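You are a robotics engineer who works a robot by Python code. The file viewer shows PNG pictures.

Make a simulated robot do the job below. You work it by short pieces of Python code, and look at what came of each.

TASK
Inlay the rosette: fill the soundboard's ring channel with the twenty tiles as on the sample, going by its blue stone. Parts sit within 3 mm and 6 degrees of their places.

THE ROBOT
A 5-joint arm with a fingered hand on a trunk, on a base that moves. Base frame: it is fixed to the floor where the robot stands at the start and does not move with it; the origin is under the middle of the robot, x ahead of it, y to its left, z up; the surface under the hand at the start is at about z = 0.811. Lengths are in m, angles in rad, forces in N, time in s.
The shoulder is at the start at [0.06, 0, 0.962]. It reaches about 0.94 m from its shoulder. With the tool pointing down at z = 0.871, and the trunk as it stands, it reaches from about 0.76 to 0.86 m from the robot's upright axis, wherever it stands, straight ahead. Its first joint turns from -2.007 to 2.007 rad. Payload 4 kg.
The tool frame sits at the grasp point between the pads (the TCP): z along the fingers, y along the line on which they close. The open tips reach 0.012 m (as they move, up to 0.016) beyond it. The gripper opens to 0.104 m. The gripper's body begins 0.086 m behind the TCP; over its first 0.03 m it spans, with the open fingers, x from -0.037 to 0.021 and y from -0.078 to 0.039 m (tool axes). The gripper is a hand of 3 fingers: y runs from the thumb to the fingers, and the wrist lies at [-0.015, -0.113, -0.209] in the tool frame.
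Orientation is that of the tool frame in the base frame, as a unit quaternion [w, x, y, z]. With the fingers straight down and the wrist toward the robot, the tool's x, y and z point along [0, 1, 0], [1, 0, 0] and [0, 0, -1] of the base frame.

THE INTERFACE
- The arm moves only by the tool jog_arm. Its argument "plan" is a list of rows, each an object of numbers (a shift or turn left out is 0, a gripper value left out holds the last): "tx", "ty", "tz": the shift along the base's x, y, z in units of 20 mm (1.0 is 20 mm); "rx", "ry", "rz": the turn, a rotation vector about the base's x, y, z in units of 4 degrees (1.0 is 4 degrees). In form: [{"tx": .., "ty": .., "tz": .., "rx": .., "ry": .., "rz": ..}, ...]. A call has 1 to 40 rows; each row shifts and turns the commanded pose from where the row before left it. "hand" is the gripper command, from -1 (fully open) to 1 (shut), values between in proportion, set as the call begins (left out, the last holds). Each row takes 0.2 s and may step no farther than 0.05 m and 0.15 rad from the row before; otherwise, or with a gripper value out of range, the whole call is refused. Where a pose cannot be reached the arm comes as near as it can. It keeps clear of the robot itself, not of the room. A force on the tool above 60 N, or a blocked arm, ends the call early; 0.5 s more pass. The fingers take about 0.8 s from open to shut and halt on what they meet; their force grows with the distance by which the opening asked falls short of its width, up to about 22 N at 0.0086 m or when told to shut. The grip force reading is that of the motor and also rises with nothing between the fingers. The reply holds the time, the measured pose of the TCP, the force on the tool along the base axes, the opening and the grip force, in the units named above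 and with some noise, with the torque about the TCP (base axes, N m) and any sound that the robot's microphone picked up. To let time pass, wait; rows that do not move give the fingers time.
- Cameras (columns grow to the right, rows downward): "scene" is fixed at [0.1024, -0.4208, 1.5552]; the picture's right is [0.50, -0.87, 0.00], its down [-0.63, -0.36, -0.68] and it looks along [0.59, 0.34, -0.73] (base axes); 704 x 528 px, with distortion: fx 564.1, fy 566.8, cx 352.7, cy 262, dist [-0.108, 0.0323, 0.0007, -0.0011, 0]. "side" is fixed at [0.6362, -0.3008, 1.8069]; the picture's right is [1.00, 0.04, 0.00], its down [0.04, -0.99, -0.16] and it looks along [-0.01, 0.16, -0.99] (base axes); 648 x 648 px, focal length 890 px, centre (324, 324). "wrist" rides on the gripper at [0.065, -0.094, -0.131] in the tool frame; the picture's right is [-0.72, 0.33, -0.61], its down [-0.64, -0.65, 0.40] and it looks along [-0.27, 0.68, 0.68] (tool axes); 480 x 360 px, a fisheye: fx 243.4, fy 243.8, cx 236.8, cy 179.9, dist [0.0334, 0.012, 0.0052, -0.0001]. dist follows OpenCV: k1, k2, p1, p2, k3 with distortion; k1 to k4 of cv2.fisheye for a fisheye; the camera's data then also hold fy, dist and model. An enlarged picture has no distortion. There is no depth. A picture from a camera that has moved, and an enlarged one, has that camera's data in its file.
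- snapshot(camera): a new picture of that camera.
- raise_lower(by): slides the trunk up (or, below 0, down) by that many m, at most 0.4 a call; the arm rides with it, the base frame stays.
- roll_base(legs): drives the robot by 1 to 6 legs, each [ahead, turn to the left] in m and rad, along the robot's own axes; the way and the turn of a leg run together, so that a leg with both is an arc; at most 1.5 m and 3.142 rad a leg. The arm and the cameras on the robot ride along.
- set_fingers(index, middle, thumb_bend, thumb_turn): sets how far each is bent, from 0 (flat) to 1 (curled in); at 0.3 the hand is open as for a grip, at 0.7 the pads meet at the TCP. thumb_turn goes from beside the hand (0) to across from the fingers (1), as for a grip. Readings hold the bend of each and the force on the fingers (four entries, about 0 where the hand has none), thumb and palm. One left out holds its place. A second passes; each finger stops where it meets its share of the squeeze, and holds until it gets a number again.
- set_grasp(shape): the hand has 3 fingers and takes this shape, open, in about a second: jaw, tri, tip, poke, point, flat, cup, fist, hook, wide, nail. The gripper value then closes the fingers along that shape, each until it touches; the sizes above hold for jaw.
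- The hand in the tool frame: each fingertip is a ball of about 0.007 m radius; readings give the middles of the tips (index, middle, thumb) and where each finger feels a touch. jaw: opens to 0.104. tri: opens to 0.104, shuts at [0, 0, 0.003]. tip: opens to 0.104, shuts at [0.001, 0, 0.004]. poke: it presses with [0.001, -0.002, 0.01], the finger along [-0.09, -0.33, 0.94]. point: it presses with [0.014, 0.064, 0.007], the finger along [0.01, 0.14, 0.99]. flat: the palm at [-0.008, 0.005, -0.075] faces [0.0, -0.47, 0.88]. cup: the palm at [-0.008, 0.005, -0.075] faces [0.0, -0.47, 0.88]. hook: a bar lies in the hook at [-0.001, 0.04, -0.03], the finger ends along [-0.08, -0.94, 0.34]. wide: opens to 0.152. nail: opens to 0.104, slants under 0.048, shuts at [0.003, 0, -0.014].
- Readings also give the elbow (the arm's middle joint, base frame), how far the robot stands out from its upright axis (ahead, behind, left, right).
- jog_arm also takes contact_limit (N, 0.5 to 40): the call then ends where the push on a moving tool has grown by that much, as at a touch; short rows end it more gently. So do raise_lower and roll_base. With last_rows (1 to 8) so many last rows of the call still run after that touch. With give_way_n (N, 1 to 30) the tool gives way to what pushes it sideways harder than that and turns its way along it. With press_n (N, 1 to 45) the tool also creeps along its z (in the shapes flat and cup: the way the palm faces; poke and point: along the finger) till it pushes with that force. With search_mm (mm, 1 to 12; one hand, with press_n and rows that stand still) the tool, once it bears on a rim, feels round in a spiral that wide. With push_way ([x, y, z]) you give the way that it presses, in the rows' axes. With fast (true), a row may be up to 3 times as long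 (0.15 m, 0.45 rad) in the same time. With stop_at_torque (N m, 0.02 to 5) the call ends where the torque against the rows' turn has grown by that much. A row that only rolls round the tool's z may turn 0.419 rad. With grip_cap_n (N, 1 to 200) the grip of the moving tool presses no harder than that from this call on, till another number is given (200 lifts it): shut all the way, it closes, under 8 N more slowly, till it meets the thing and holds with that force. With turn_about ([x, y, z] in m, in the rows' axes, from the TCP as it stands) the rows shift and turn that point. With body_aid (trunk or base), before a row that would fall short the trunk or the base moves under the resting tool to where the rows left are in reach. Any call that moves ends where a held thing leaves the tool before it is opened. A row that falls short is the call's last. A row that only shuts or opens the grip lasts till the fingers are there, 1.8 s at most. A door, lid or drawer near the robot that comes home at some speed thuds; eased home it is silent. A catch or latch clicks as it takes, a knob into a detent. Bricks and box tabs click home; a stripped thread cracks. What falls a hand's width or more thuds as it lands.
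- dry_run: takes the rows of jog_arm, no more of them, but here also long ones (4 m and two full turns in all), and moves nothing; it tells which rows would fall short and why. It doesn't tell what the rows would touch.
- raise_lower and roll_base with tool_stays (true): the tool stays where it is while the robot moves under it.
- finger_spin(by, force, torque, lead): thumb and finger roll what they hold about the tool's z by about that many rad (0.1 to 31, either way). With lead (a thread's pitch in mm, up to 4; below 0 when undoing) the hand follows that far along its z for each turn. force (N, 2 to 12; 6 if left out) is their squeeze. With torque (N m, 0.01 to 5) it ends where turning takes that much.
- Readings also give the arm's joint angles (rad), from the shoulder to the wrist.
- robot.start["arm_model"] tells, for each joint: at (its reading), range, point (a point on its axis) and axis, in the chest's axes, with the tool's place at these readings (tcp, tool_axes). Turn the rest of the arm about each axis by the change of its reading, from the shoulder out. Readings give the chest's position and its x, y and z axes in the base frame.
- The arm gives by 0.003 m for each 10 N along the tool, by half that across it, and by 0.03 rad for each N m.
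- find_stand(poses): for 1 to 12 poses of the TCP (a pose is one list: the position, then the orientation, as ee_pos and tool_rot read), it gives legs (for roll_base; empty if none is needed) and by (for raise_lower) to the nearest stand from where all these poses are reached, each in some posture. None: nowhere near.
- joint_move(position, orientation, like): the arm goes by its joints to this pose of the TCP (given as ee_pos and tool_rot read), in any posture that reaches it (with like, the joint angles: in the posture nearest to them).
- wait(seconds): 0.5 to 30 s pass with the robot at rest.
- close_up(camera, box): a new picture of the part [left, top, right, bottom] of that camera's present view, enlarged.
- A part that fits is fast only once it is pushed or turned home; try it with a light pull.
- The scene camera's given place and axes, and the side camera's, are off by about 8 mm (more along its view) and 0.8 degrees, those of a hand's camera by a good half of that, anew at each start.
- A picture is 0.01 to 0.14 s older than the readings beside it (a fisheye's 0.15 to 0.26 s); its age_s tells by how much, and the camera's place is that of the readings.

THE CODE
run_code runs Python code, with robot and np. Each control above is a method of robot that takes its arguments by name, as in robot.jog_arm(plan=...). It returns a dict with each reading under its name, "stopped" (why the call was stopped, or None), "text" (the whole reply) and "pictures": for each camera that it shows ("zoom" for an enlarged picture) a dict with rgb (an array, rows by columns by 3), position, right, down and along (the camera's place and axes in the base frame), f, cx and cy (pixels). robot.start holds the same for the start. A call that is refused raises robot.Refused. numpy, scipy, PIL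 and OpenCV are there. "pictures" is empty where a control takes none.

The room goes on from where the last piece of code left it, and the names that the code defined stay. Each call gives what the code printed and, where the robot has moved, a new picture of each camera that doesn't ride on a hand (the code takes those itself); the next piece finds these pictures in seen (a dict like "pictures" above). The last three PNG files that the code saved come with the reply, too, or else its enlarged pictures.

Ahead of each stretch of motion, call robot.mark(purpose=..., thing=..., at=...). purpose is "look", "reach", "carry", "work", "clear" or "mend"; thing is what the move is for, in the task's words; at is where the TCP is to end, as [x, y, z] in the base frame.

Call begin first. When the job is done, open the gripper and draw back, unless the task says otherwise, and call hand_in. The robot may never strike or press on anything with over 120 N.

Request:
begin()

```text
The code runs in /workdir/runs/start0.
clock: 0.0
ee_pos: [0.5499, 0.02, 1.0724]
tool_rot: [-0.002, 0.707, 0.707, 0.001]
wrist_force: [1.4, -0.5, 0.3]
wrist_torque: [0.0, 0.01, -0.01]
grip_width: 0.1035
finger_force: 0.0
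shape: jaw
bend: [0.3, 0.3, 0.3, 0.97]
finger forces: [0.1, 0.0, 0.1, 0.0, 0.0, 0.1]
fingertips: [[0.0059, 0.0582, 0.0034], [-0.0119, 0.0591, 0.0041], [0.0, -0.0594, 0.0022]]
joint angles: [-0.007, -0.049, 0.0, 1.785, 0.0, 0.759, 0.005]
elbow: [0.0809, -0.0022, 1.304]
trunk travel left (down, up): [-0.475, 0.515]
robot x, y, heading: [-0.0005, 0.0005, -0.001]
stands out: [0.626, 0.286, 0.326, 0.326]
chest position: [-0.0001, -0.0009, 0.9613]
chest axes: [[1.0, 0.0, 0.0], [0.0, 1.0, -0.0001], [0.0, 0.0001, 1.0]]
at 0 s; pictures: scene, side
```

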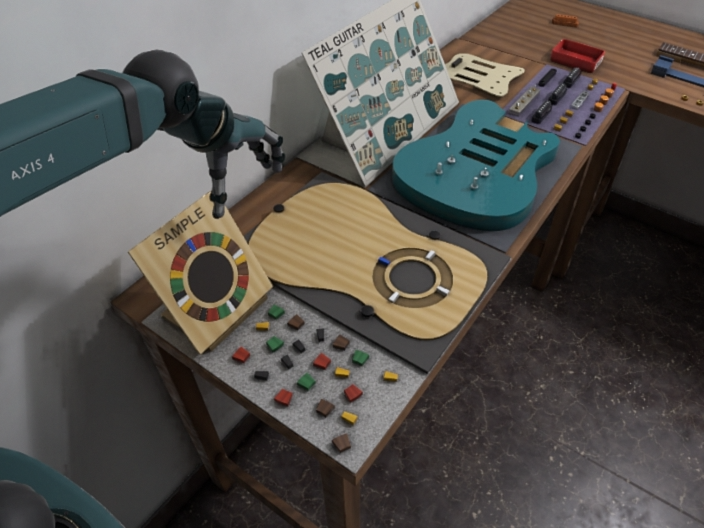

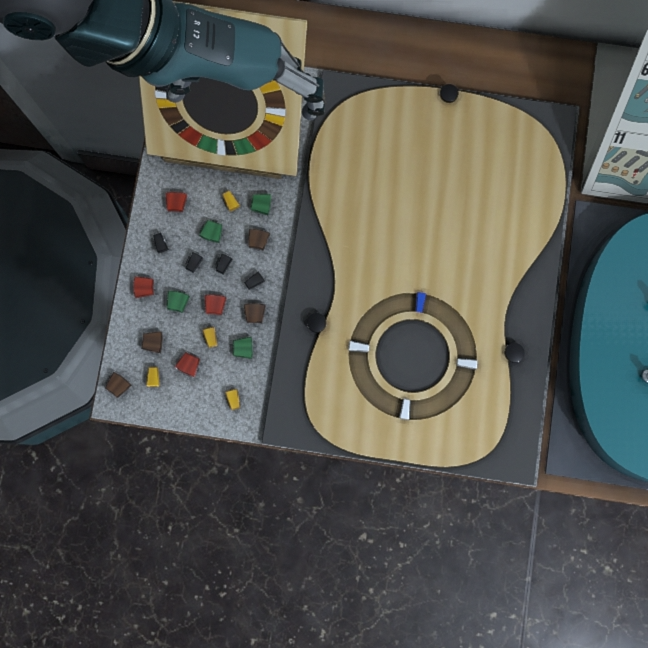

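```python
import json, cv2
from PIL import Image
print(robot.start.keys())
print(robot.start['arm_model'])
for k,v in robot.start['pictures'].items():
    print(k,{a:b for a,b in v.items() if a!='rgb'})
r1=robot.close_up(camera='scene',box=[150,215,270,335])
r2=robot.close_up(camera='side',box=[90,170,300,430])
r3=robot.close_up(camera='side',box=[335,280,490,435])
for r in (r1,r2,r3):
    print(r['text']); z=r['pictures']['zoom']; print(z['rgb'].shape,{a:b for a,b in z.items() if a!='rgb'})
```

```text
dict_keys(['stopped', 'text', 'clock', 'ee_pos', 'tool_rot', 'wrist_force', 'wrist_torque', 'grip_width', 'finger_force', 'shape', 'bend', 'finger forces', 'fingertips', 'joint angles', 'elbow', 'trunk travel left (down, up)', 'robot x, y, heading', 'stands out', 'chest position', 'chest axes', 'pictures', 'arm_model'])
{'at': [-0.00698, -0.04957, 0.0, 1.78547, 0.0, 0.76009, 0.00576], 'range': [[-1.95477, 1.95477], [-0.31416, 2.70526], [0.0, 0.0], [0.03491, 2.56563], [0.0, 0.0], [-2.00713, 2.00713], [-3.00197, 3.00197]], 'point': [[0.06, -0.0001, -0.0999], [0.06, -0.0001, 0.0001], [0.0549, -0.0001, 0.1018], [0.0805, 0.0, 0.3409], [0.1986, 0.0009, 0.3591], [0.4364, 0.0025, 0.3195], [0.4785, 0.0028, 0.2636]], 'axis': [[0.0, 0.0001, -1.0], [-0.007, 1.0, 0.0001], [0.0, 0.0, 0.0], [-0.007, 1.0, 0.0001], [0.0, 0.0, 0.0], [-0.007, 1.0, 0.0001], [0.6018, 0.0043, -0.7987]], 'slides': [False, False, False, False, False, False, False], 'tcp': [0.5498, 0.0186, 0.1103], 'tool_axes': [[-0.0024, 1.0, 0.0035], [1.0, 0.0024, 0.0], [0.0, 0.0035, -1.0]]}
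scene {'position': array([ 0.1024, -0.4208,  1.5552]), 'right': array([ 0.4986, -0.8668,  0.    ]), 'down': array([-0.6337, -0.3645, -0.6823]), 'along': array([ 0.5914,  0.3402, -0.7311]), 'f': 564.1, 'cx': 352.7, 'cy': 262.0, 'fy': 566.8, 'dist': array([-0.108 ,  0.0323,  0.0007, -0.0011,  0.    ]), 'model': 'radial', 'age_s': 0.048}
wrist {'position': array([0.4563, 0.0822, 1.2053]), 'right': array([ 0.3292, -0.7197,  0.6113]), 'down': array([-0.6513, -0.6418, -0.4049]), 'along': array([ 0.6838, -0.2648, -0.6799]), 'f': 243.4, 'cx': 236.8, 'cy': 179.9, 'fy': 243.8, 'dist': array([ 0.0334,  0.012 ,  0.0052, -0.0001]), 'model': 'fisheye', 'age_s': 0.179}
side {'position': array([ 0.6362, -0.3008,  1.8069]), 'right': array([0.9991, 0.0419, 0.    ]), 'down': array([ 0.0413, -0.986 , -0.1616]), 'along': array([-0.0068,  0.1615, -0.9869]), 'f': 890.2, 'cx': 324.0, 'cy': 324.0, 'age_s': 0.05}
4.33 times; it has an f, cx and cy of its own
(525, 704, 3) {'position': array([ 0.1024, -0.4208,  1.5552]), 'right': array([ 0.4986, -0.8668,  0.    ]), 'down': array([-0.6337, -0.3645, -0.6823]), 'along': array([ 0.5914,  0.3402, -0.7311]), 'f': 2444.4, 'cx': 976.9, 'cy': 205.5, 'age_s': 0.048}
2.49 times; it has an f, cx and cy of its own
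(648, 648, 3) {'position': array([ 0.6362, -0.3008,  1.8069]), 'right': array([0.9991, 0.0419, 0.    ]), 'down': array([ 0.0413, -0.986 , -0.1616]), 'along': array([-0.0068,  0.1615, -0.9869]), 'f': 2218.6, 'cx': 645.5, 'cy': 383.8, 'age_s': 0.05}
4.18 times; it has an f, cx and cy of its own
(648, 648, 3) {'position': array([ 0.6362, -0.3008,  1.8069]), 'right': array([0.9991, 0.0419, 0.    ]), 'down': array([ 0.0413, -0.986 , -0.1616]), 'along': array([-0.0068,  0.1615, -0.9869]), 'f': 3721.5, 'cx': -46.0, 'cy': 183.9, 'age_s': 0.05}
at 0 s; pictures: 002_zoom.png, 003_zoom.png, 004_zoom.png
```

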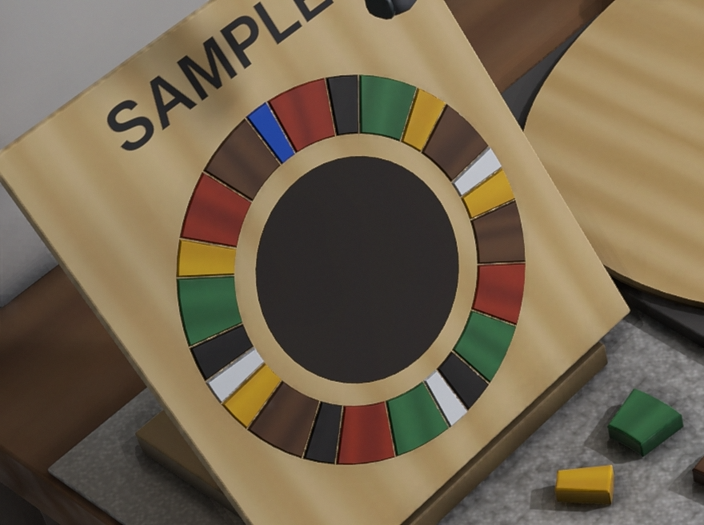

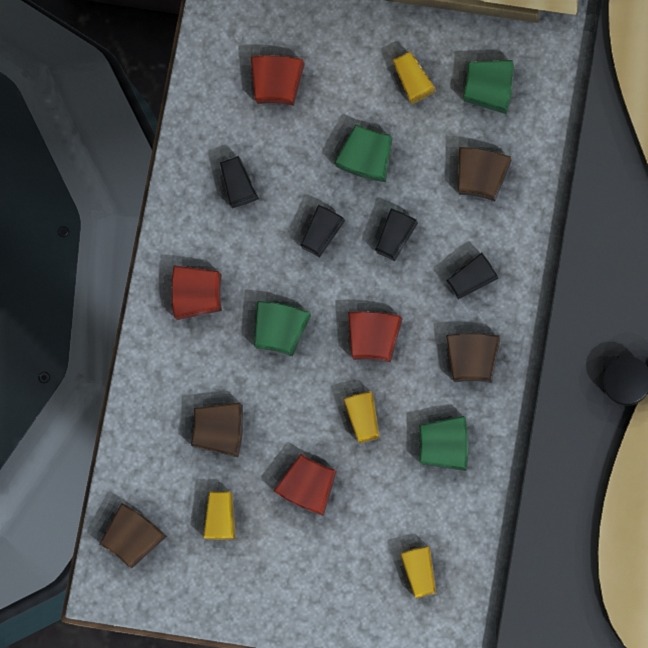

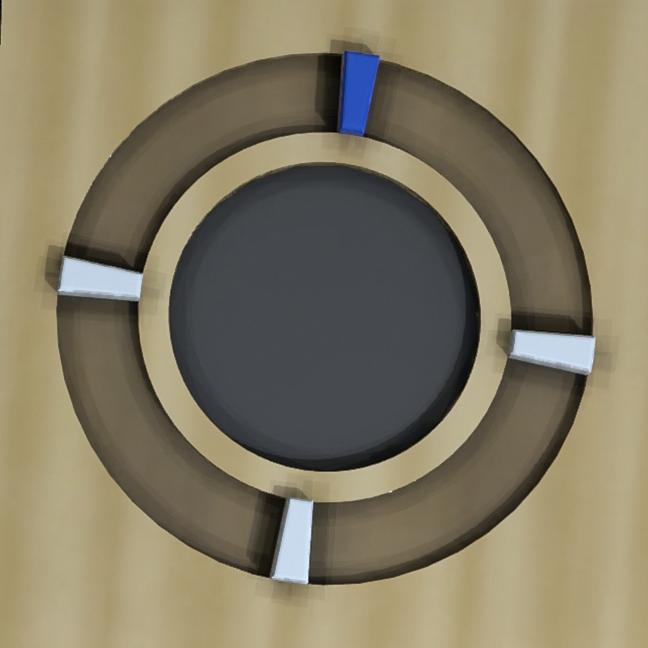

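```python
import datetime,time
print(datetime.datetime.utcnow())
def save(name,rgb): Image.fromarray(np.asarray(rgb).astype(np.uint8)).save(name)
a=robot.close_up(camera='scene',box=[170,90,310,230])['pictures']['zoom']
b=robot.close_up(camera='scene',box=[360,235,465,315])['pictures']['zoom']
w=robot.snapshot(camera='wrist')['pictures']['wrist']
save('a.png',a['rgb']);save('b.png',b['rgb']);save('c.png',cv2.resize(w['rgb'],None,fx=2,fy=2,interpolation=cv2.INTER_CUBIC))
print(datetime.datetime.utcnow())
```

```text
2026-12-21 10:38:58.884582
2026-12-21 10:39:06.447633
at 0 s; pictures: a.png, b.png, c.png
```

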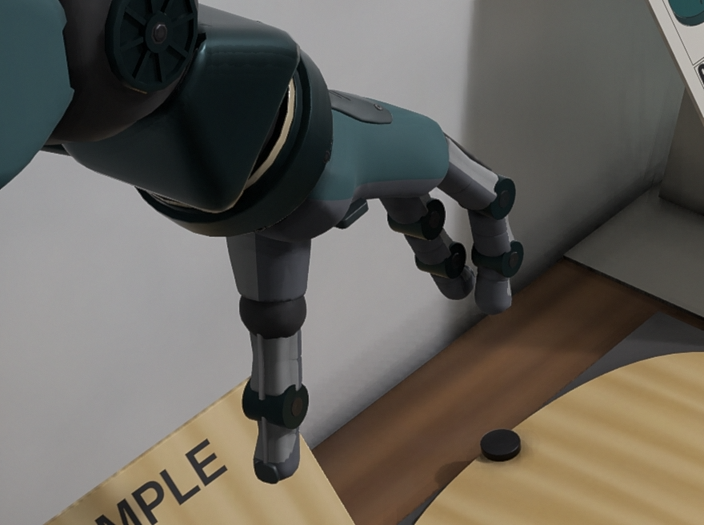

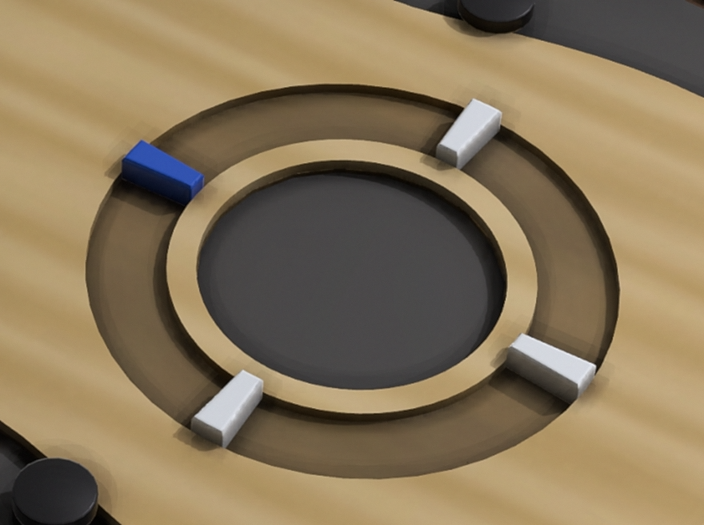

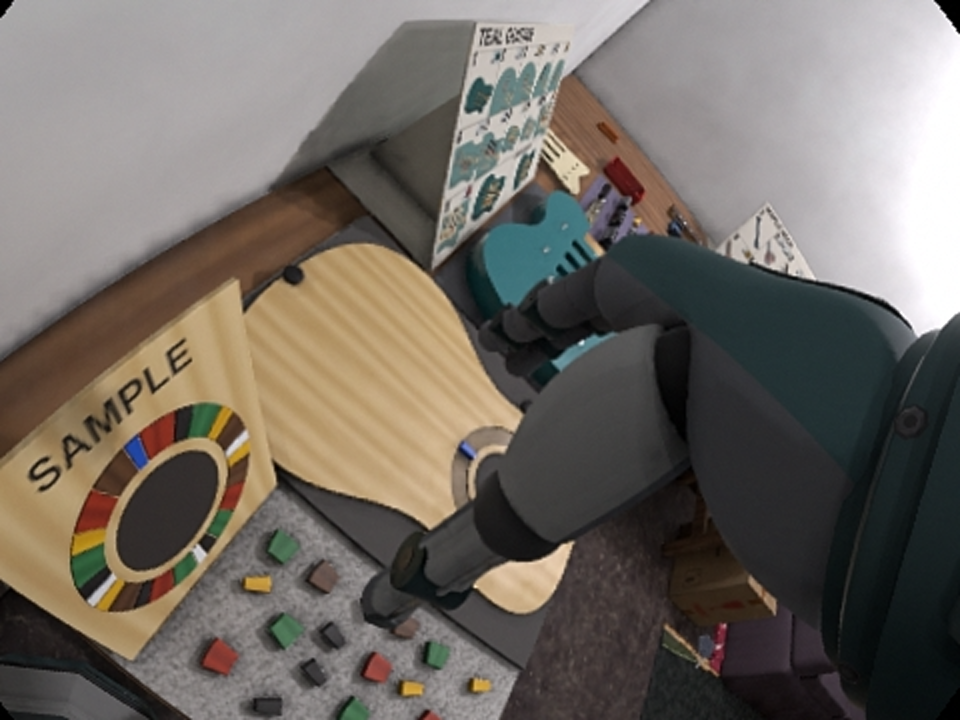

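```python
from scipy.spatial.transform import Rotation as Rot
from scipy.optimize import least_squares
import pickle
Z0={}
def zoom(cam,box): return robot.close_up(camera=cam,box=[int(v) for v in box])['pictures']['zoom']
for i,box in enumerate([[140,170,248,278],[190,170,298,278],[120,250,228,358],[190,250,298,358],[95,320,203,428],[170,320,278,428]]):
    Z0['side%d'%i]=zoom('side',box)
for i,box in enumerate([[220,295,337,383],[295,315,412,403],[255,370,372,458]]):
    Z0['scene%d'%i]=zoom('scene',box)
Z0['ring_side']=zoom('side',[340,283,484,427])
Z0['ring_scene']=zoom('scene',[355,232,472,320])
save('a.png',Z0['side1']['rgb']);save('b.png',Z0['scene0']['rgb']);save('c.png',Z0['scene1']['rgb'])
for k,z in Z0.items(): print(k,z['rgb'].shape,z['f'],z['cx'],z['cy'])
```

```text
side0 (648, 648, 3) 5341.1 1104.0 924.0
side1 (648, 648, 3) 5341.1 804.0 924.0
side2 (648, 648, 3) 5341.1 1224.0 444.0
side3 (648, 648, 3) 5341.1 804.0 444.0
side4 (648, 648, 3) 5341.1 1374.0 24.0
side5 (648, 648, 3) 5341.1 924.0 24.0
scene0 (525, 704, 3) 3335.6 794.4 -194.5
scene1 (525, 704, 3) 3338.9 346.8 -312.3
scene2 (525, 704, 3) 3287.4 583.4 -629.1
ring_side (648, 648, 3) 4005.8 -72.0 184.5
ring_scene (525, 704, 3) 3361.9 -12.9 178.8
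at 0 s; pictures: a.png, b.png, c.png
```

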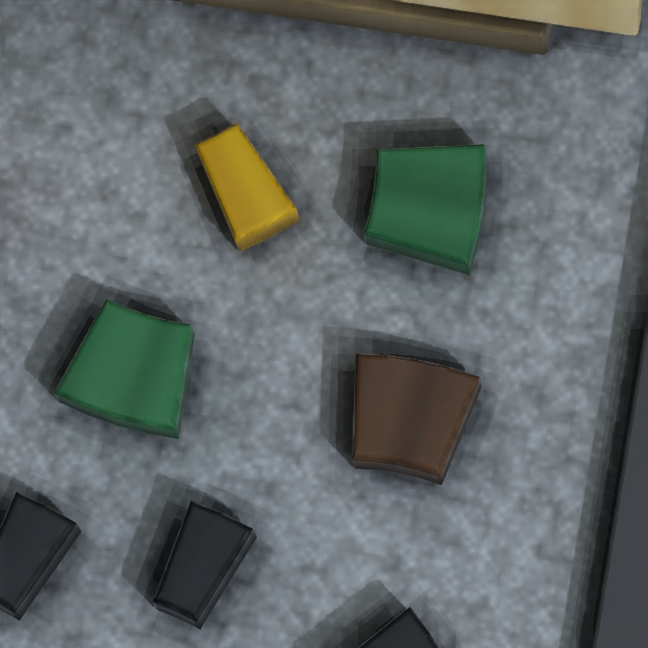

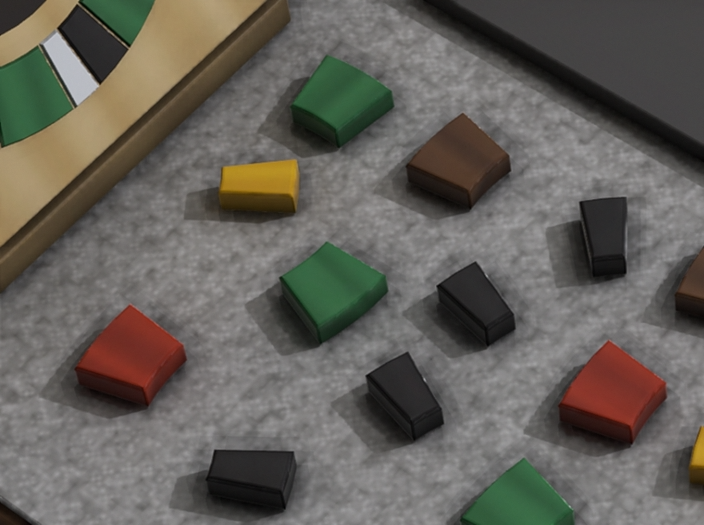

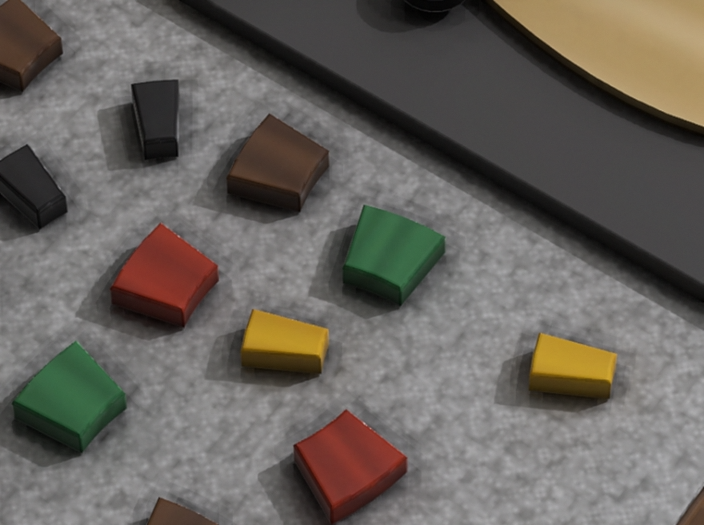

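```python
def crop(rgb,box,s,gamma=1.0):
    c=rgb[box[1]:box[3],box[0]:box[2]].astype(np.float32)/255
    c=cv2.resize(c,None,fx=s,fy=s,interpolation=cv2.INTER_CUBIC)
    return (np.clip(c,0,1)**gamma*255).astype(np.uint8)
save('a.png',crop(Z0['scene1']['rgb'],[200,180,460,400],4,0.7))
save('b.png',crop(Z0['scene0']['rgb'],[180,230,530,520],3,0.55))
save('c.png',crop(Z0['ring_scene']['rgb'],[380,60,680,430],3,0.8))
```

```text
at 0 s; pictures: a.png, b.png, c.png
```

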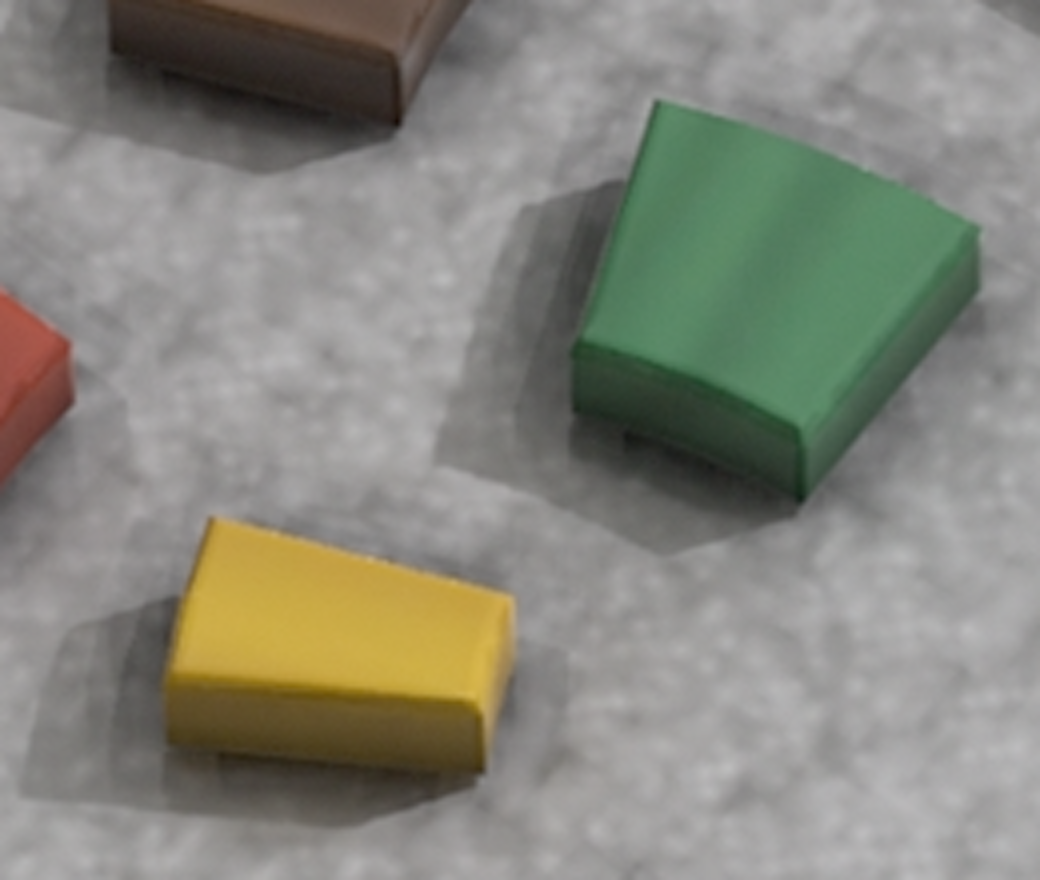

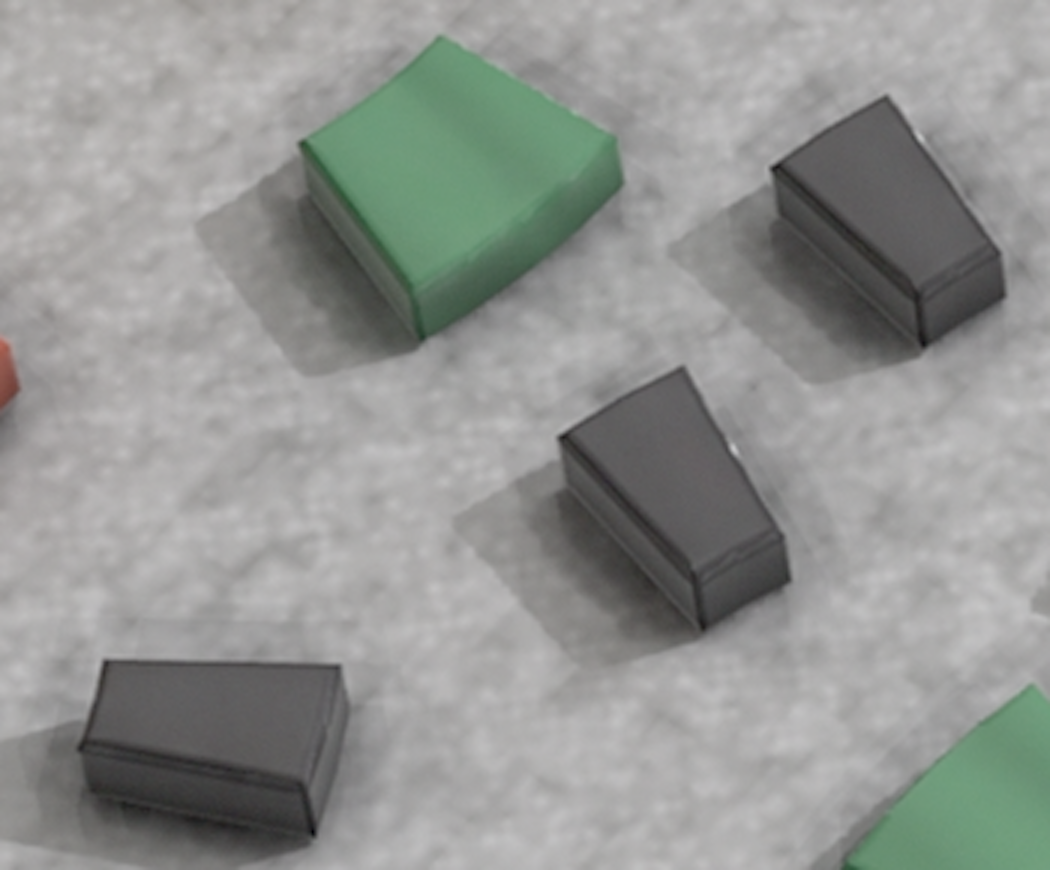

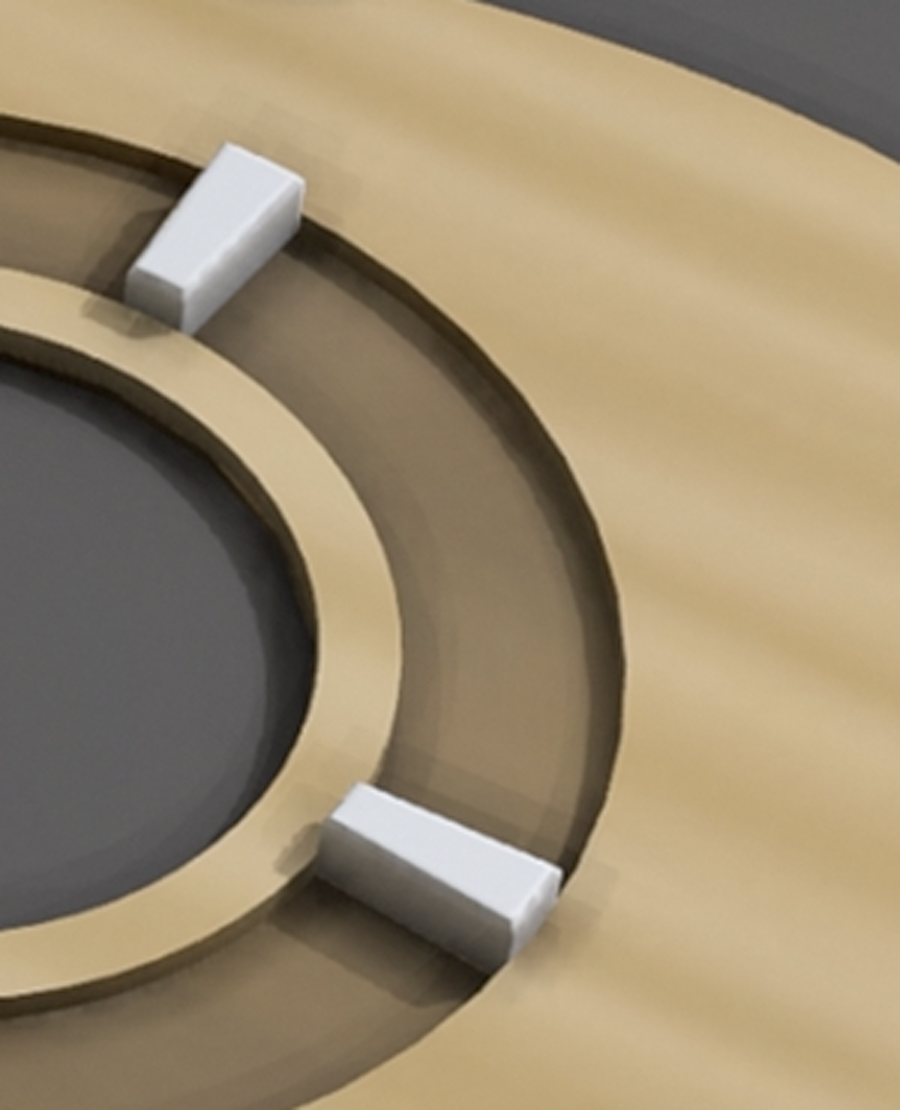

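```python
def camR(c): 
    R=np.array([c['right'],c['down'],c['along']],float).T
    U,_,Vt=np.linalg.svd(R); return U@Vt
def proj(c,P):
    P=np.atleast_2d(P); q=(P-c['position'])@camR(c)
    m=c.get('model'); fy=c.get('fy',c['f'])
    if m=='fisheye':
        r=np.hypot(q[:,0],q[:,1]); th=np.arctan2(r,q[:,2]); k=c['dist']
        td=th*(1+k[0]*th**2+k[1]*th**4+k[2]*th**6+k[3]*th**8)
        x=q[:,0]/r*td; y=q[:,1]/r*td
    else:
        x=q[:,0]/q[:,2]; y=q[:,1]/q[:,2]
        if m=='radial':
            k1,k2,p1,p2,k3=c['dist']; r2=x*x+y*y; s=1+k1*r2+k2*r2**2+k3*r2**3
            x,y=x*s+2*p1*x*y+p2*(r2+2*x*x), y*s+p1*(r2+2*y*y)+2*p2*x*y
    return np.c_[c['f']*x+c['cx'],fy*y+c['cy']]
def ray(c,uv):
    uv=np.atleast_2d(np.array(uv,float)); m=c.get('model'); fy=c.get('fy',c['f'])
    K=np.array([[c['f'],0,c['cx']],[0,fy,c['cy']],[0,0,1]])
    if m=='fisheye':
        x=(uv[:,0]-c['cx'])/c['f']; y=(uv[:,1]-c['cy'])/fy; td=np.hypot(x,y); th=td.copy(); k=c['dist']
        for _ in range(20): th=td/(1+k[0]*th**2+k[1]*th**4+k[2]*th**6+k[3]*th**8)
        d=np.c_[x/td*np.sin(th),y/td*np.sin(th),np.cos(th)]
    else:
        if m=='radial': n=cv2.undistortPoints(uv[:,None],K,np.array(c['dist']))[:,0]
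        else: n=np.c_[(uv[:,0]-c['cx'])/c['f'],(uv[:,1]-c['cy'])/fy]
        d=np.c_[n,np.ones(len(n))]
    d=d@camR(c).T
    return d/np.linalg.norm(d,axis=1)[:,None]
def onz(c,uv,z):
    d=ray(c,uv); t=(z-c['position'][2])/d[:,2]; return c['position']+d*t[:,None]
def tri(obs):
    A=np.zeros((3,3));b=np.zeros(3)
    for c,uv in obs:
        d=ray(c,uv)[0]; M=np.eye(3)-np.outer(d,d); A+=M; b+=M@c['position']
    p=np.linalg.solve(A,b)
    return p,[np.linalg.norm(np.cross(p-c['position'],ray(c,uv)[0])) for c,uv in obs]
np.set_printoptions(precision=4,suppress=True,linewidth=160)
S0=robot.start['pictures']
for a,b in [((484,145),(363,73)),((378,151),(325,55)),((480,378),(510,158)),((357,354),(463,114))]:
    print(tri([(Z0['side1'],a),(Z0['scene0'],b)]))
sd=S0['side']
print('table corners',onz(sd,[(93,419),(148,152),(262,443),(534,486),(648,508),(297,175)],0.811))
print('ring',onz(sd,[(412.5,355.5),(420,302)],0.825))
print('tiles',onz(sd,[(176,201),(261,203),(118,384),(233,399)],0.823))
print('knobs',onz(sd,[(316,322),(514,351),(449,93)],0.835))
print('sample top',tri([(sd,(307,20)),(S0['scene'],(213,190))]))
print('sample low',tri([(sd,(297,175)),(S0['scene'],(273,286))]),tri([(sd,(148,152)),(S0['scene'],(201,354))]))
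print('far bench',onz(S0['scene'],[(628,88),(704,113)],0.811), 'legs',onz(S0['scene'],[(541,288),(610,208),(704,250),(222,492),(155,520),(255,425)],0.0))
```

```text
(array([0.5639, 0.005 , 0.7911]), [np.float64(0.013467450175823346), np.float64(0.01346745017582341)])
(array([ 0.545 , -0.0031,  0.8226]), [np.float64(0.009661398624994079), np.float64(0.009661398624994084)])
(array([ 0.5652, -0.042 ,  0.781 ]), [np.float64(0.01592736343941628), np.float64(0.01592736343941629)])
(array([ 0.5443, -0.0472,  0.8264]), [np.float64(0.012653270521305297), np.float64(0.012653270521305247)])
table corners [[ 0.3767 -0.2558  0.811 ]
 [ 0.4149  0.0574  0.811 ]
 [ 0.5662 -0.2744  0.811 ]
 [ 0.8679 -0.3087  0.811 ]
 [ 0.9929 -0.3272  0.811 ]
 [ 0.5905  0.0367  0.811 ]]
ring [[ 0.7292 -0.1715  0.825 ]
 [ 0.736  -0.1106  0.825 ]]
tiles [[ 0.454  -0.0042  0.823 ]
 [ 0.5515 -0.0025  0.823 ]
 [ 0.4043 -0.2167  0.823 ]
 [ 0.5325 -0.2279  0.823 ]]
knobs [[ 0.6206 -0.1399  0.835 ]
 [ 0.8398 -0.1631  0.835 ]
 [ 0.7625  0.1345  0.835 ]]
sample top (array([0.6031, 0.1394, 0.9674]), [np.float64(0.007572607084823185), np.float64(0.007572607084823249)])
sample low (array([0.5927, 0.0326, 0.7995]), [np.float64(0.007919779533336193), np.float64(0.007919779533336209)]) (array([0.4165, 0.052 , 0.7997]), [np.float64(0.00952543410698275), np.float64(0.009525434106982733)])
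far bench [[ 1.6181 -0.3959  0.811 ]
 [ 1.6023 -0.5945  0.811 ]] legs [[ 1.5923 -0.3595  0.    ]
 [ 2.1778 -0.4899 -0.    ]
 [ 2.1225 -0.8883  0.    ]
 [ 0.4255  0.1837  0.    ]
 [ 0.2694  0.2925  0.    ]
 [ 0.6376  0.225   0.    ]]
at 0 s; pictures: none, as the robot has not moved
```

```python
Z0['hand_side']=zoom('side',[230,20,338,128])
Z0['thumb_side']=zoom('side',[125,30,233,138])
Z0['hand_scene']=zoom('scene',[190,110,307,198])
Z0['thumb_scene']=zoom('scene',[170,145,287,233])
Z0['w_tiles']=zoom('wrist',[90,255,250,359])
Z0['w_ring']=zoom('wrist',[180,170,300,260])
Z0['w_f']=zoom('wrist',[220,105,340,195])
print(onz(S0['wrist'],[(335,290),(385,310),(345,335),(365,355),(270,355)],0.0))
save('a.png',np.hstack([Z0['hand_side']['rgb'],Z0['thumb_side']['rgb']]));save('b.png',crop(np.hstack([Z0['hand_scene']['rgb'],Z0['thumb_scene']['rgb']]),[0,0,1408,525],1,0.7));save('c.png',crop(np.hstack([Z0['w_tiles']['rgb'],Z0['w_f']['rgb']]),[0,0,960,360],1.5,0.7))
print({k:v for k,v in Z0['w_tiles'].items() if k!='rgb'})
print([m for m in dir(robot) if not m.startswith('_')])
```

```text
[[ 1.4521 -1.734   0.    ]
 [ 1.6989 -2.9822  0.    ]
 [ 1.1056 -2.0144  0.    ]
 [ 1.0192 -2.4904  0.    ]
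 [ 0.6911 -1.1276  0.    ]]
{'position': array([0.4563, 0.0822, 1.2053]), 'right': array([ 0.3292, -0.7197,  0.6113]), 'down': array([-0.6513, -0.6418, -0.4049]), 'along': array([ 0.6838, -0.2648, -0.6799]), 'f': 540.3, 'cx': 444.8, 'cy': -116.9, 'age_s': 0.179}
['Refused', 'start']
at 0 s; pictures: a.png, b.png, c.png
```

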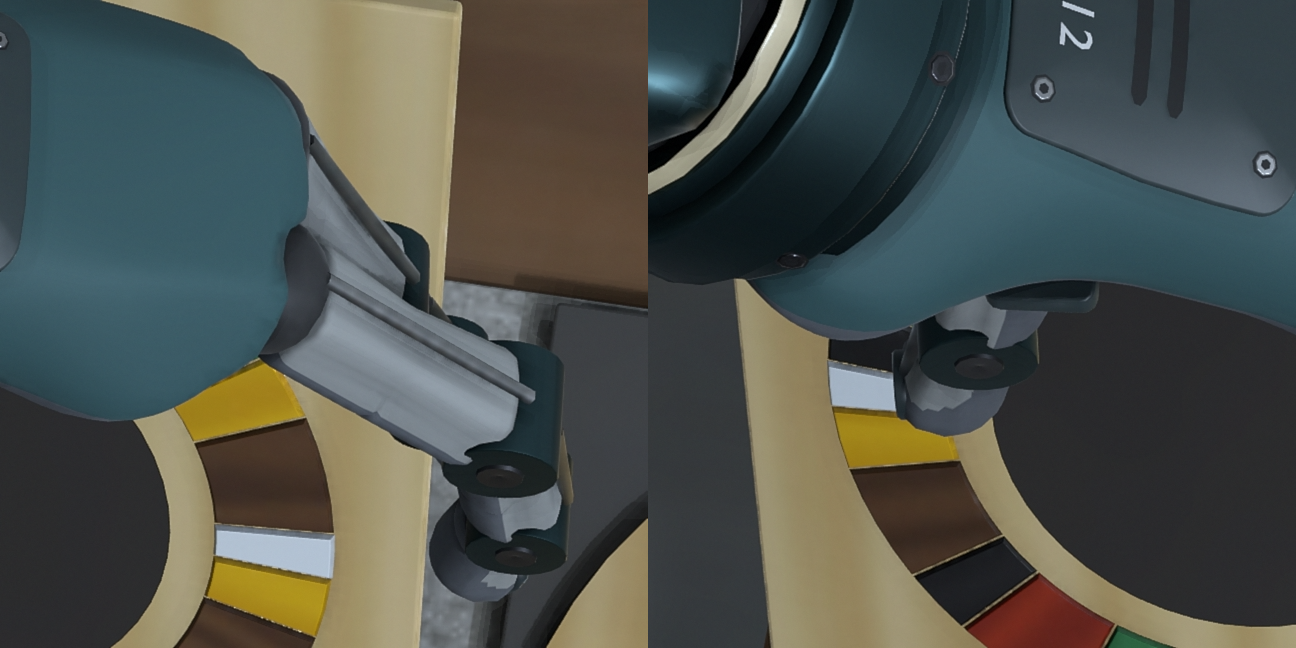

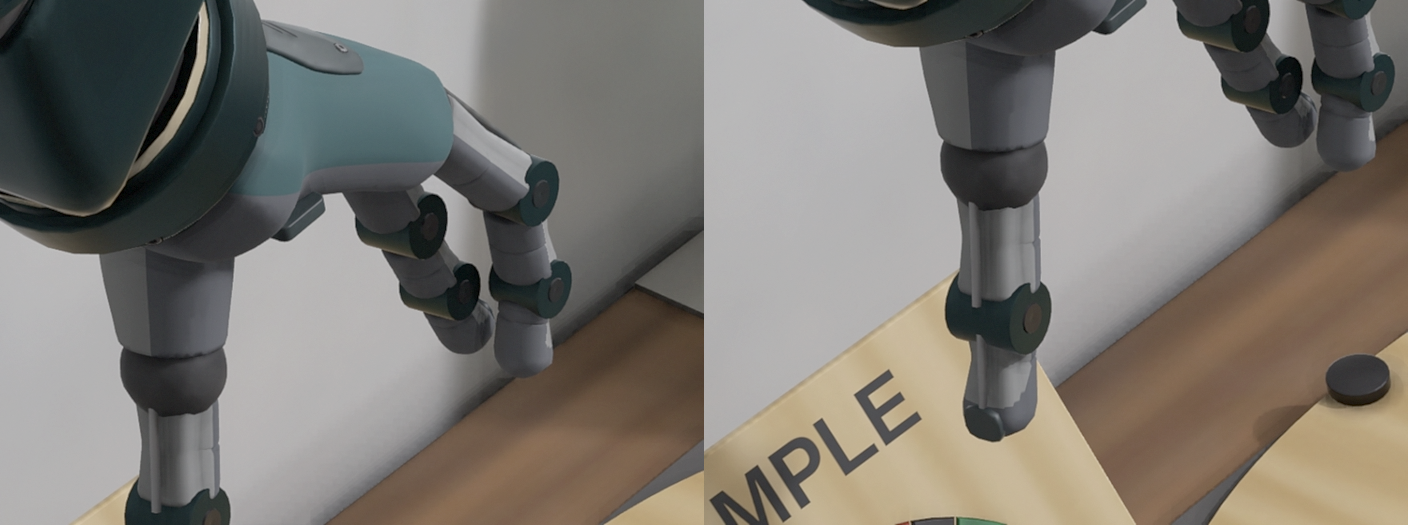

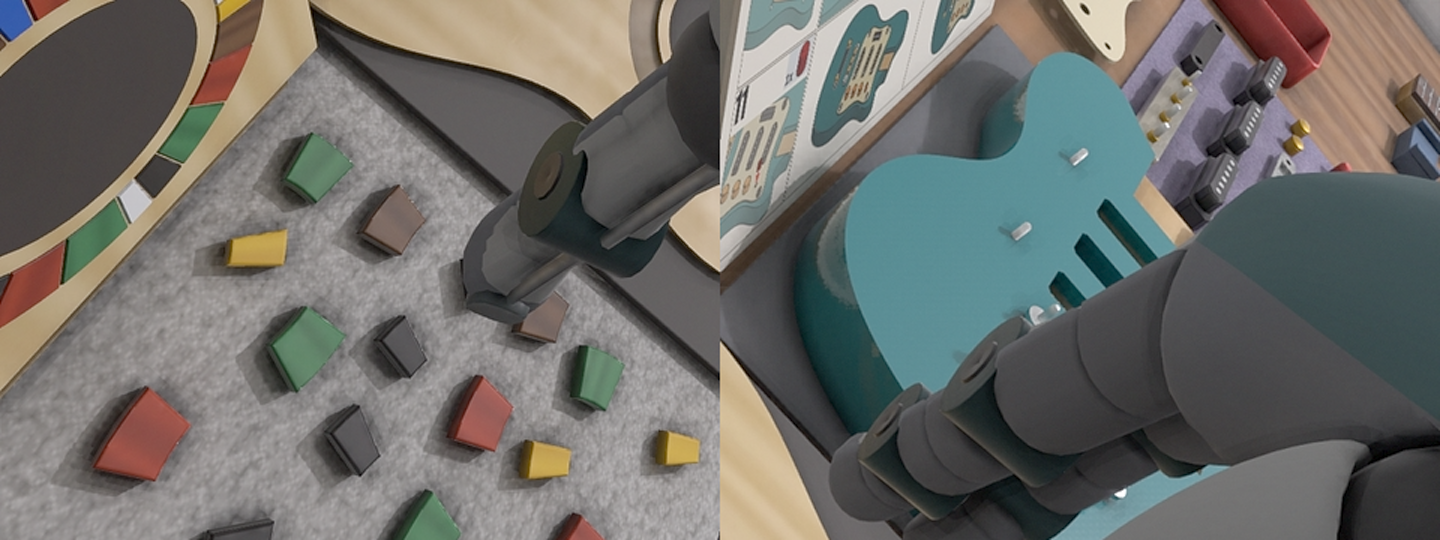

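```python
LOG=[]
def keep(r,tag=''):
    LOG.append((tag,{k:v for k,v in r.items() if k!='pictures'})); 
    global last; last=r
    return r
def hshow(r):
    print('stopped',r['stopped'],'bend',r['bend'],'w',r['grip_width'],'F',r['finger forces']); print(np.array(r['fingertips']))
keep(robot.start,'start')
robot.mark(purpose='reach',thing='first tile (shape the pinch)',at=[0.55,0.02,1.072])
r=keep(robot.set_grasp(shape='nail'),'nail'); print(r['text'])
HP={}
def handpics(tag):
    HP[tag]=dict(r=last,scene=zoom('scene',[165,95,325,235]),side=zoom('side',[150,0,340,130]),wrist=zoom('wrist',[160,110,360,330]))
    h=HP[tag]
    save('a.png',crop(h['scene']['rgb'],[0,0,704,525],1.4,0.75));save('b.png',crop(h['wrist']['rgb'],[0,0,480,360],2,0.7))
handpics('nail_open')
```

```text
clock: 0.9
ee_pos: [0.5499, 0.02, 1.0725]
tool_rot: [-0.002, 0.707, 0.707, 0.001]
wrist_force: [-0.2, -1.0, 1.0]
wrist_torque: [0.0, 0.02, 0.01]
grip_width: 0.103
finger_force: 0.1
shape: nail
bend: [0.31, 0.9, 0.3, 0.97]
finger forces: [0.0, 0.1, 0.0, 0.0, 0.0, 0.1]
fingertips: [[0.0009, 0.0579, 0.0034], [-0.0097, -0.0029, -0.0425], [0.0, -0.0594, 0.0022]]
joint angles: [-0.007, -0.049, 0.0, 1.785, 0.0, 0.759, 0.005]
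elbow: [0.0809, -0.0022, 1.304]
trunk travel left (down, up): [-0.475, 0.515]
robot x, y, heading: [-0.0005, 0.0005, -0.001]
stands out: [0.617, 0.286, 0.326, 0.326]
chest position: [-0.0001, -0.0009, 0.9613]
chest axes: [[1.0, 0.0, 0.0], [0.0, 1.0, -0.0001], [0.0, 0.0001, 1.0]]
at 1 s; pictures: scene, side, a.png, b.png
```

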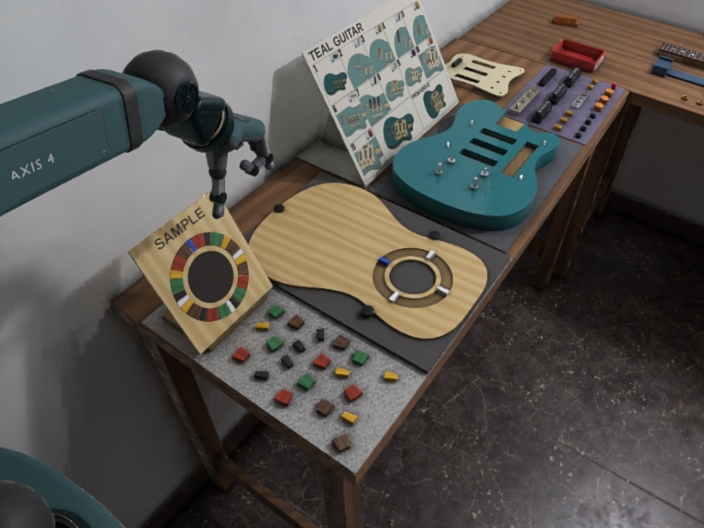

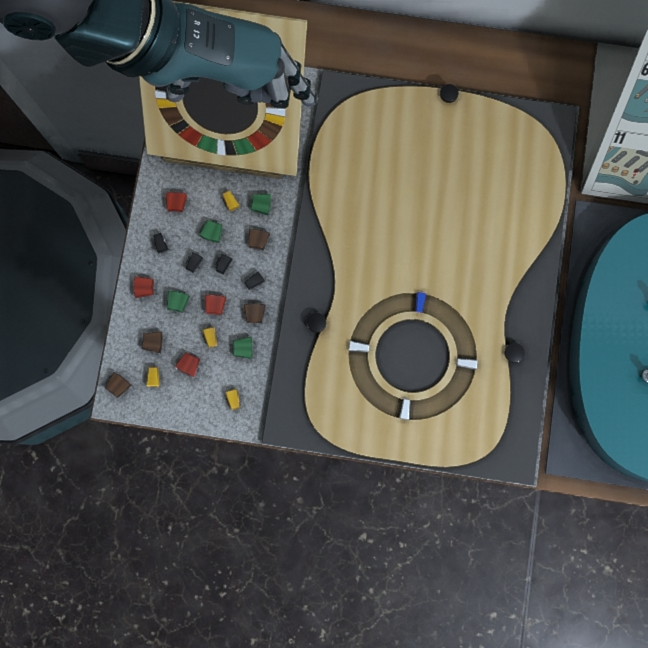

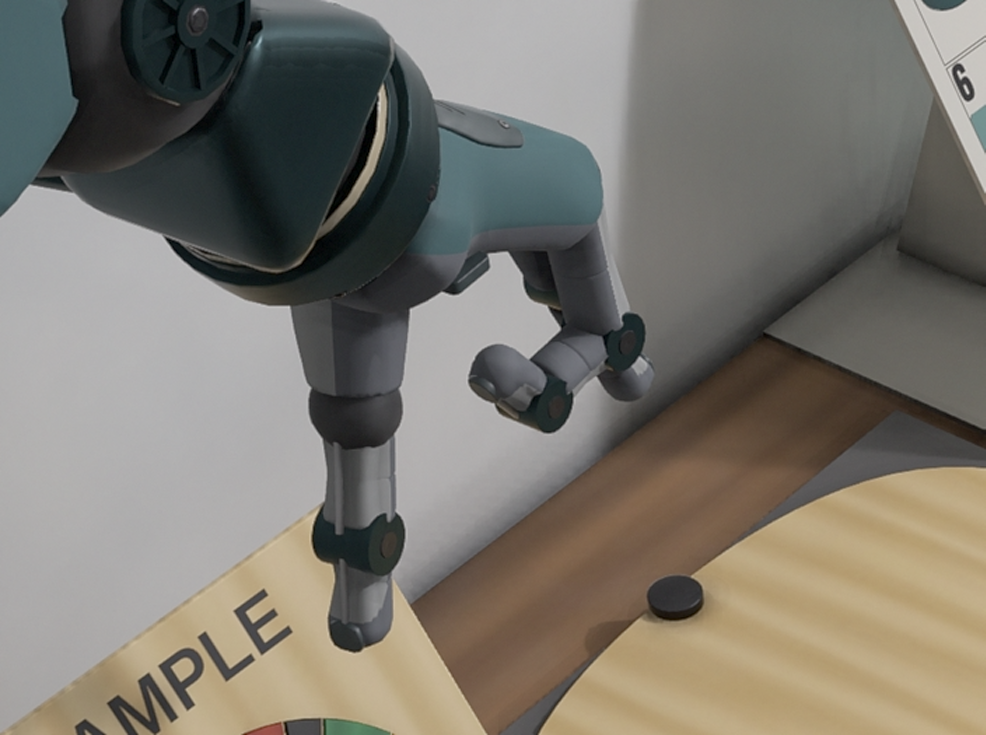

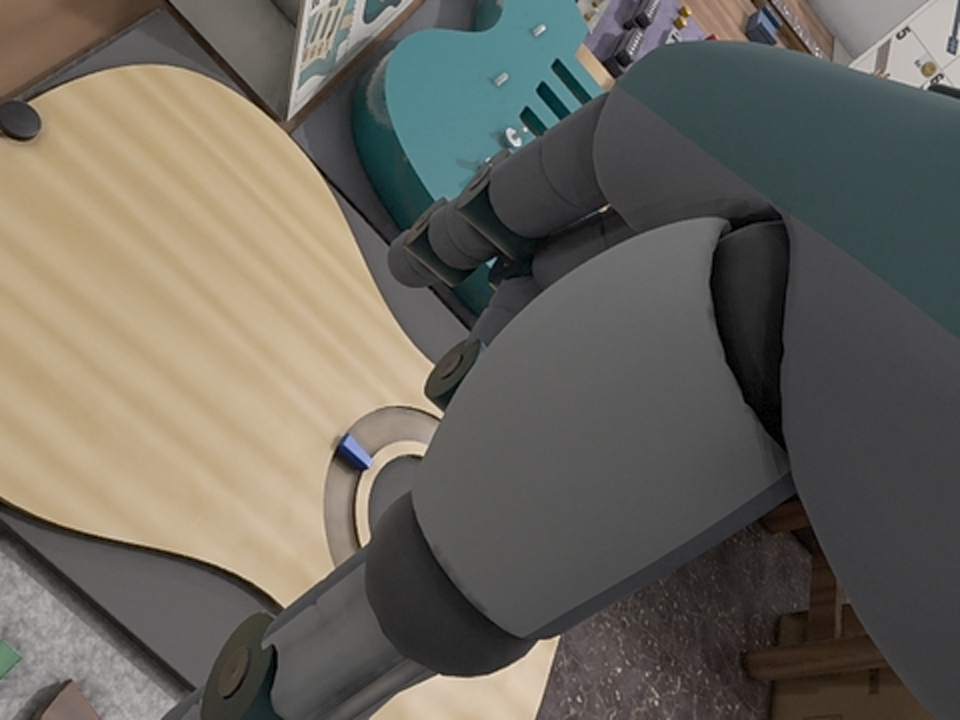

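```python
R0=np.array([[0,1,0],[1,0,0],[0,0,-1.]]).T
TG=Rot.from_euler('y',37.0,degrees=True).as_matrix()@R0   # tool axes in the upright hand frame G
def Rz(a): return Rot.from_euler('z',a).as_matrix()
def q2R(q): return Rot.from_quat([q[1],q[2],q[3],q[0]]).as_matrix()
def pose(r=None):
    r=r or last; return np.array(r['ee_pos'],float),q2R(r['tool_rot'])
def rows_between(p0,Ra,p1,Rb,n=None,vmax=0.04,wmax=0.13):
    rv=Rot.from_matrix(Rb@Ra.T).as_rotvec(); d=np.array(p1)-p0
    n=n or int(max(1,np.ceil(np.linalg.norm(d)/vmax),np.ceil(np.linalg.norm(rv)/wmax)))
    return [row(d/n,rv/n) for _ in range(n)]
def row(d,rv=(0,0,0)):
    u=np.radians(4)
    return dict(tx=float(d[0]/.02),ty=float(d[1]/.02),tz=float(d[2]/.02),rx=float(rv[0]/u),ry=float(rv[1]/u),rz=float(rv[2]/u))
def tipsG(r=None): return np.array((r or last)['fingertips'])@TG.T
p,R=pose(); p1=np.array([0.48,0.016,1.01])
plan=rows_between(p,R,p1,TG,n=7)
print(robot.dry_run(plan=plan)['text'])
robot.mark(purpose='reach',thing='first tile (wrist upright, pinch to tile width)',at=p1.tolist())
r=keep(robot.jog_arm(plan=plan,hand=0.55),'nail55'); print(r['text']); print(tipsG())
print(Rot.from_matrix(pose()[1]@TG.T).as_rotvec(degrees=True), r['pictures'].keys())
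def handpics(tag,show=True):
    p,R=pose(); c=p+R@np.array([0,0.0,-0.03]); h=dict(r=last)
    for cam,w in (('scene',60),('side',75)):
        u=proj(S0[cam],c)[0]; h[cam]=zoom(cam,[max(0,u[0]-w),max(0,u[1]-w*.75),u[0]+w,u[1]+w*.75])
    h['wrist']=zoom('wrist',[160,130,340,320]); HP[tag]=h
    if show:
        save('a.png',np.vstack([crop(h['scene']['rgb'],[0,0,704,525],1,0.75),np.pad(crop(h['side']['rgb'],[0,100,648,560],1,0.75),((0,0),(0,56),(0,0)))]));save('b.png',crop(h['wrist']['rgb'],[0,0,480,360],1.6,0.7))
handpics('nail55')
```

```text
every row is in reach
fingertips at the last pose, as now bent (base frame): [[0.524, 0.016, 0.973], [0.503, 0.006, 1.045], [0.431, 0.014, 1.044]]
clock: 2.8
ee_pos: [0.4816, 0.0147, 1.0091]
tool_rot: [-0.224, 0.671, 0.671, -0.224]
wrist_force: [0.0, -0.3, -0.5]
wrist_torque: [-0.05, -0.01, 0.02]
grip_width: 0.0238
finger_force: 0.0
shape: nail
bend: [0.72, 0.94, 0.5, 1.0]
finger forces: [0.0, 0.1, 0.0, 0.1, 0.0, 0.0]
fingertips: [[0.0024, 0.0172, -0.0138], [-0.0091, -0.0038, -0.048], [0.0025, -0.0205, -0.0151]]
joint angles: [0.002, 0.19, 0.0, 1.606, 0.0, 1.342, -0.002]
elbow: [0.1643, 0.001, 1.2897]
joints allow a turn about the tool's z of: [0.0, 0.0]
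trunk travel left (down, up): [-0.475, 0.515]
robot x, y, heading: [-0.0005, 0.0005, -0.001]
stands out: [0.566, 0.286, 0.326, 0.326]
chest position: [-0.0001, -0.0009, 0.9613]
chest axes: [[1.0, 0.0, 0.0], [0.0, 1.0, -0.0001], [0.0, 0.0001, 1.0]]
[[ 0.022   0.0024  0.0007]
 [ 0.0259 -0.0091  0.0406]
 [-0.0073  0.0025  0.0244]]
[ 0.     -0.0789  0.    ] dict_keys([])
at 3 s; pictures: scene, side, a.png, b.png
```

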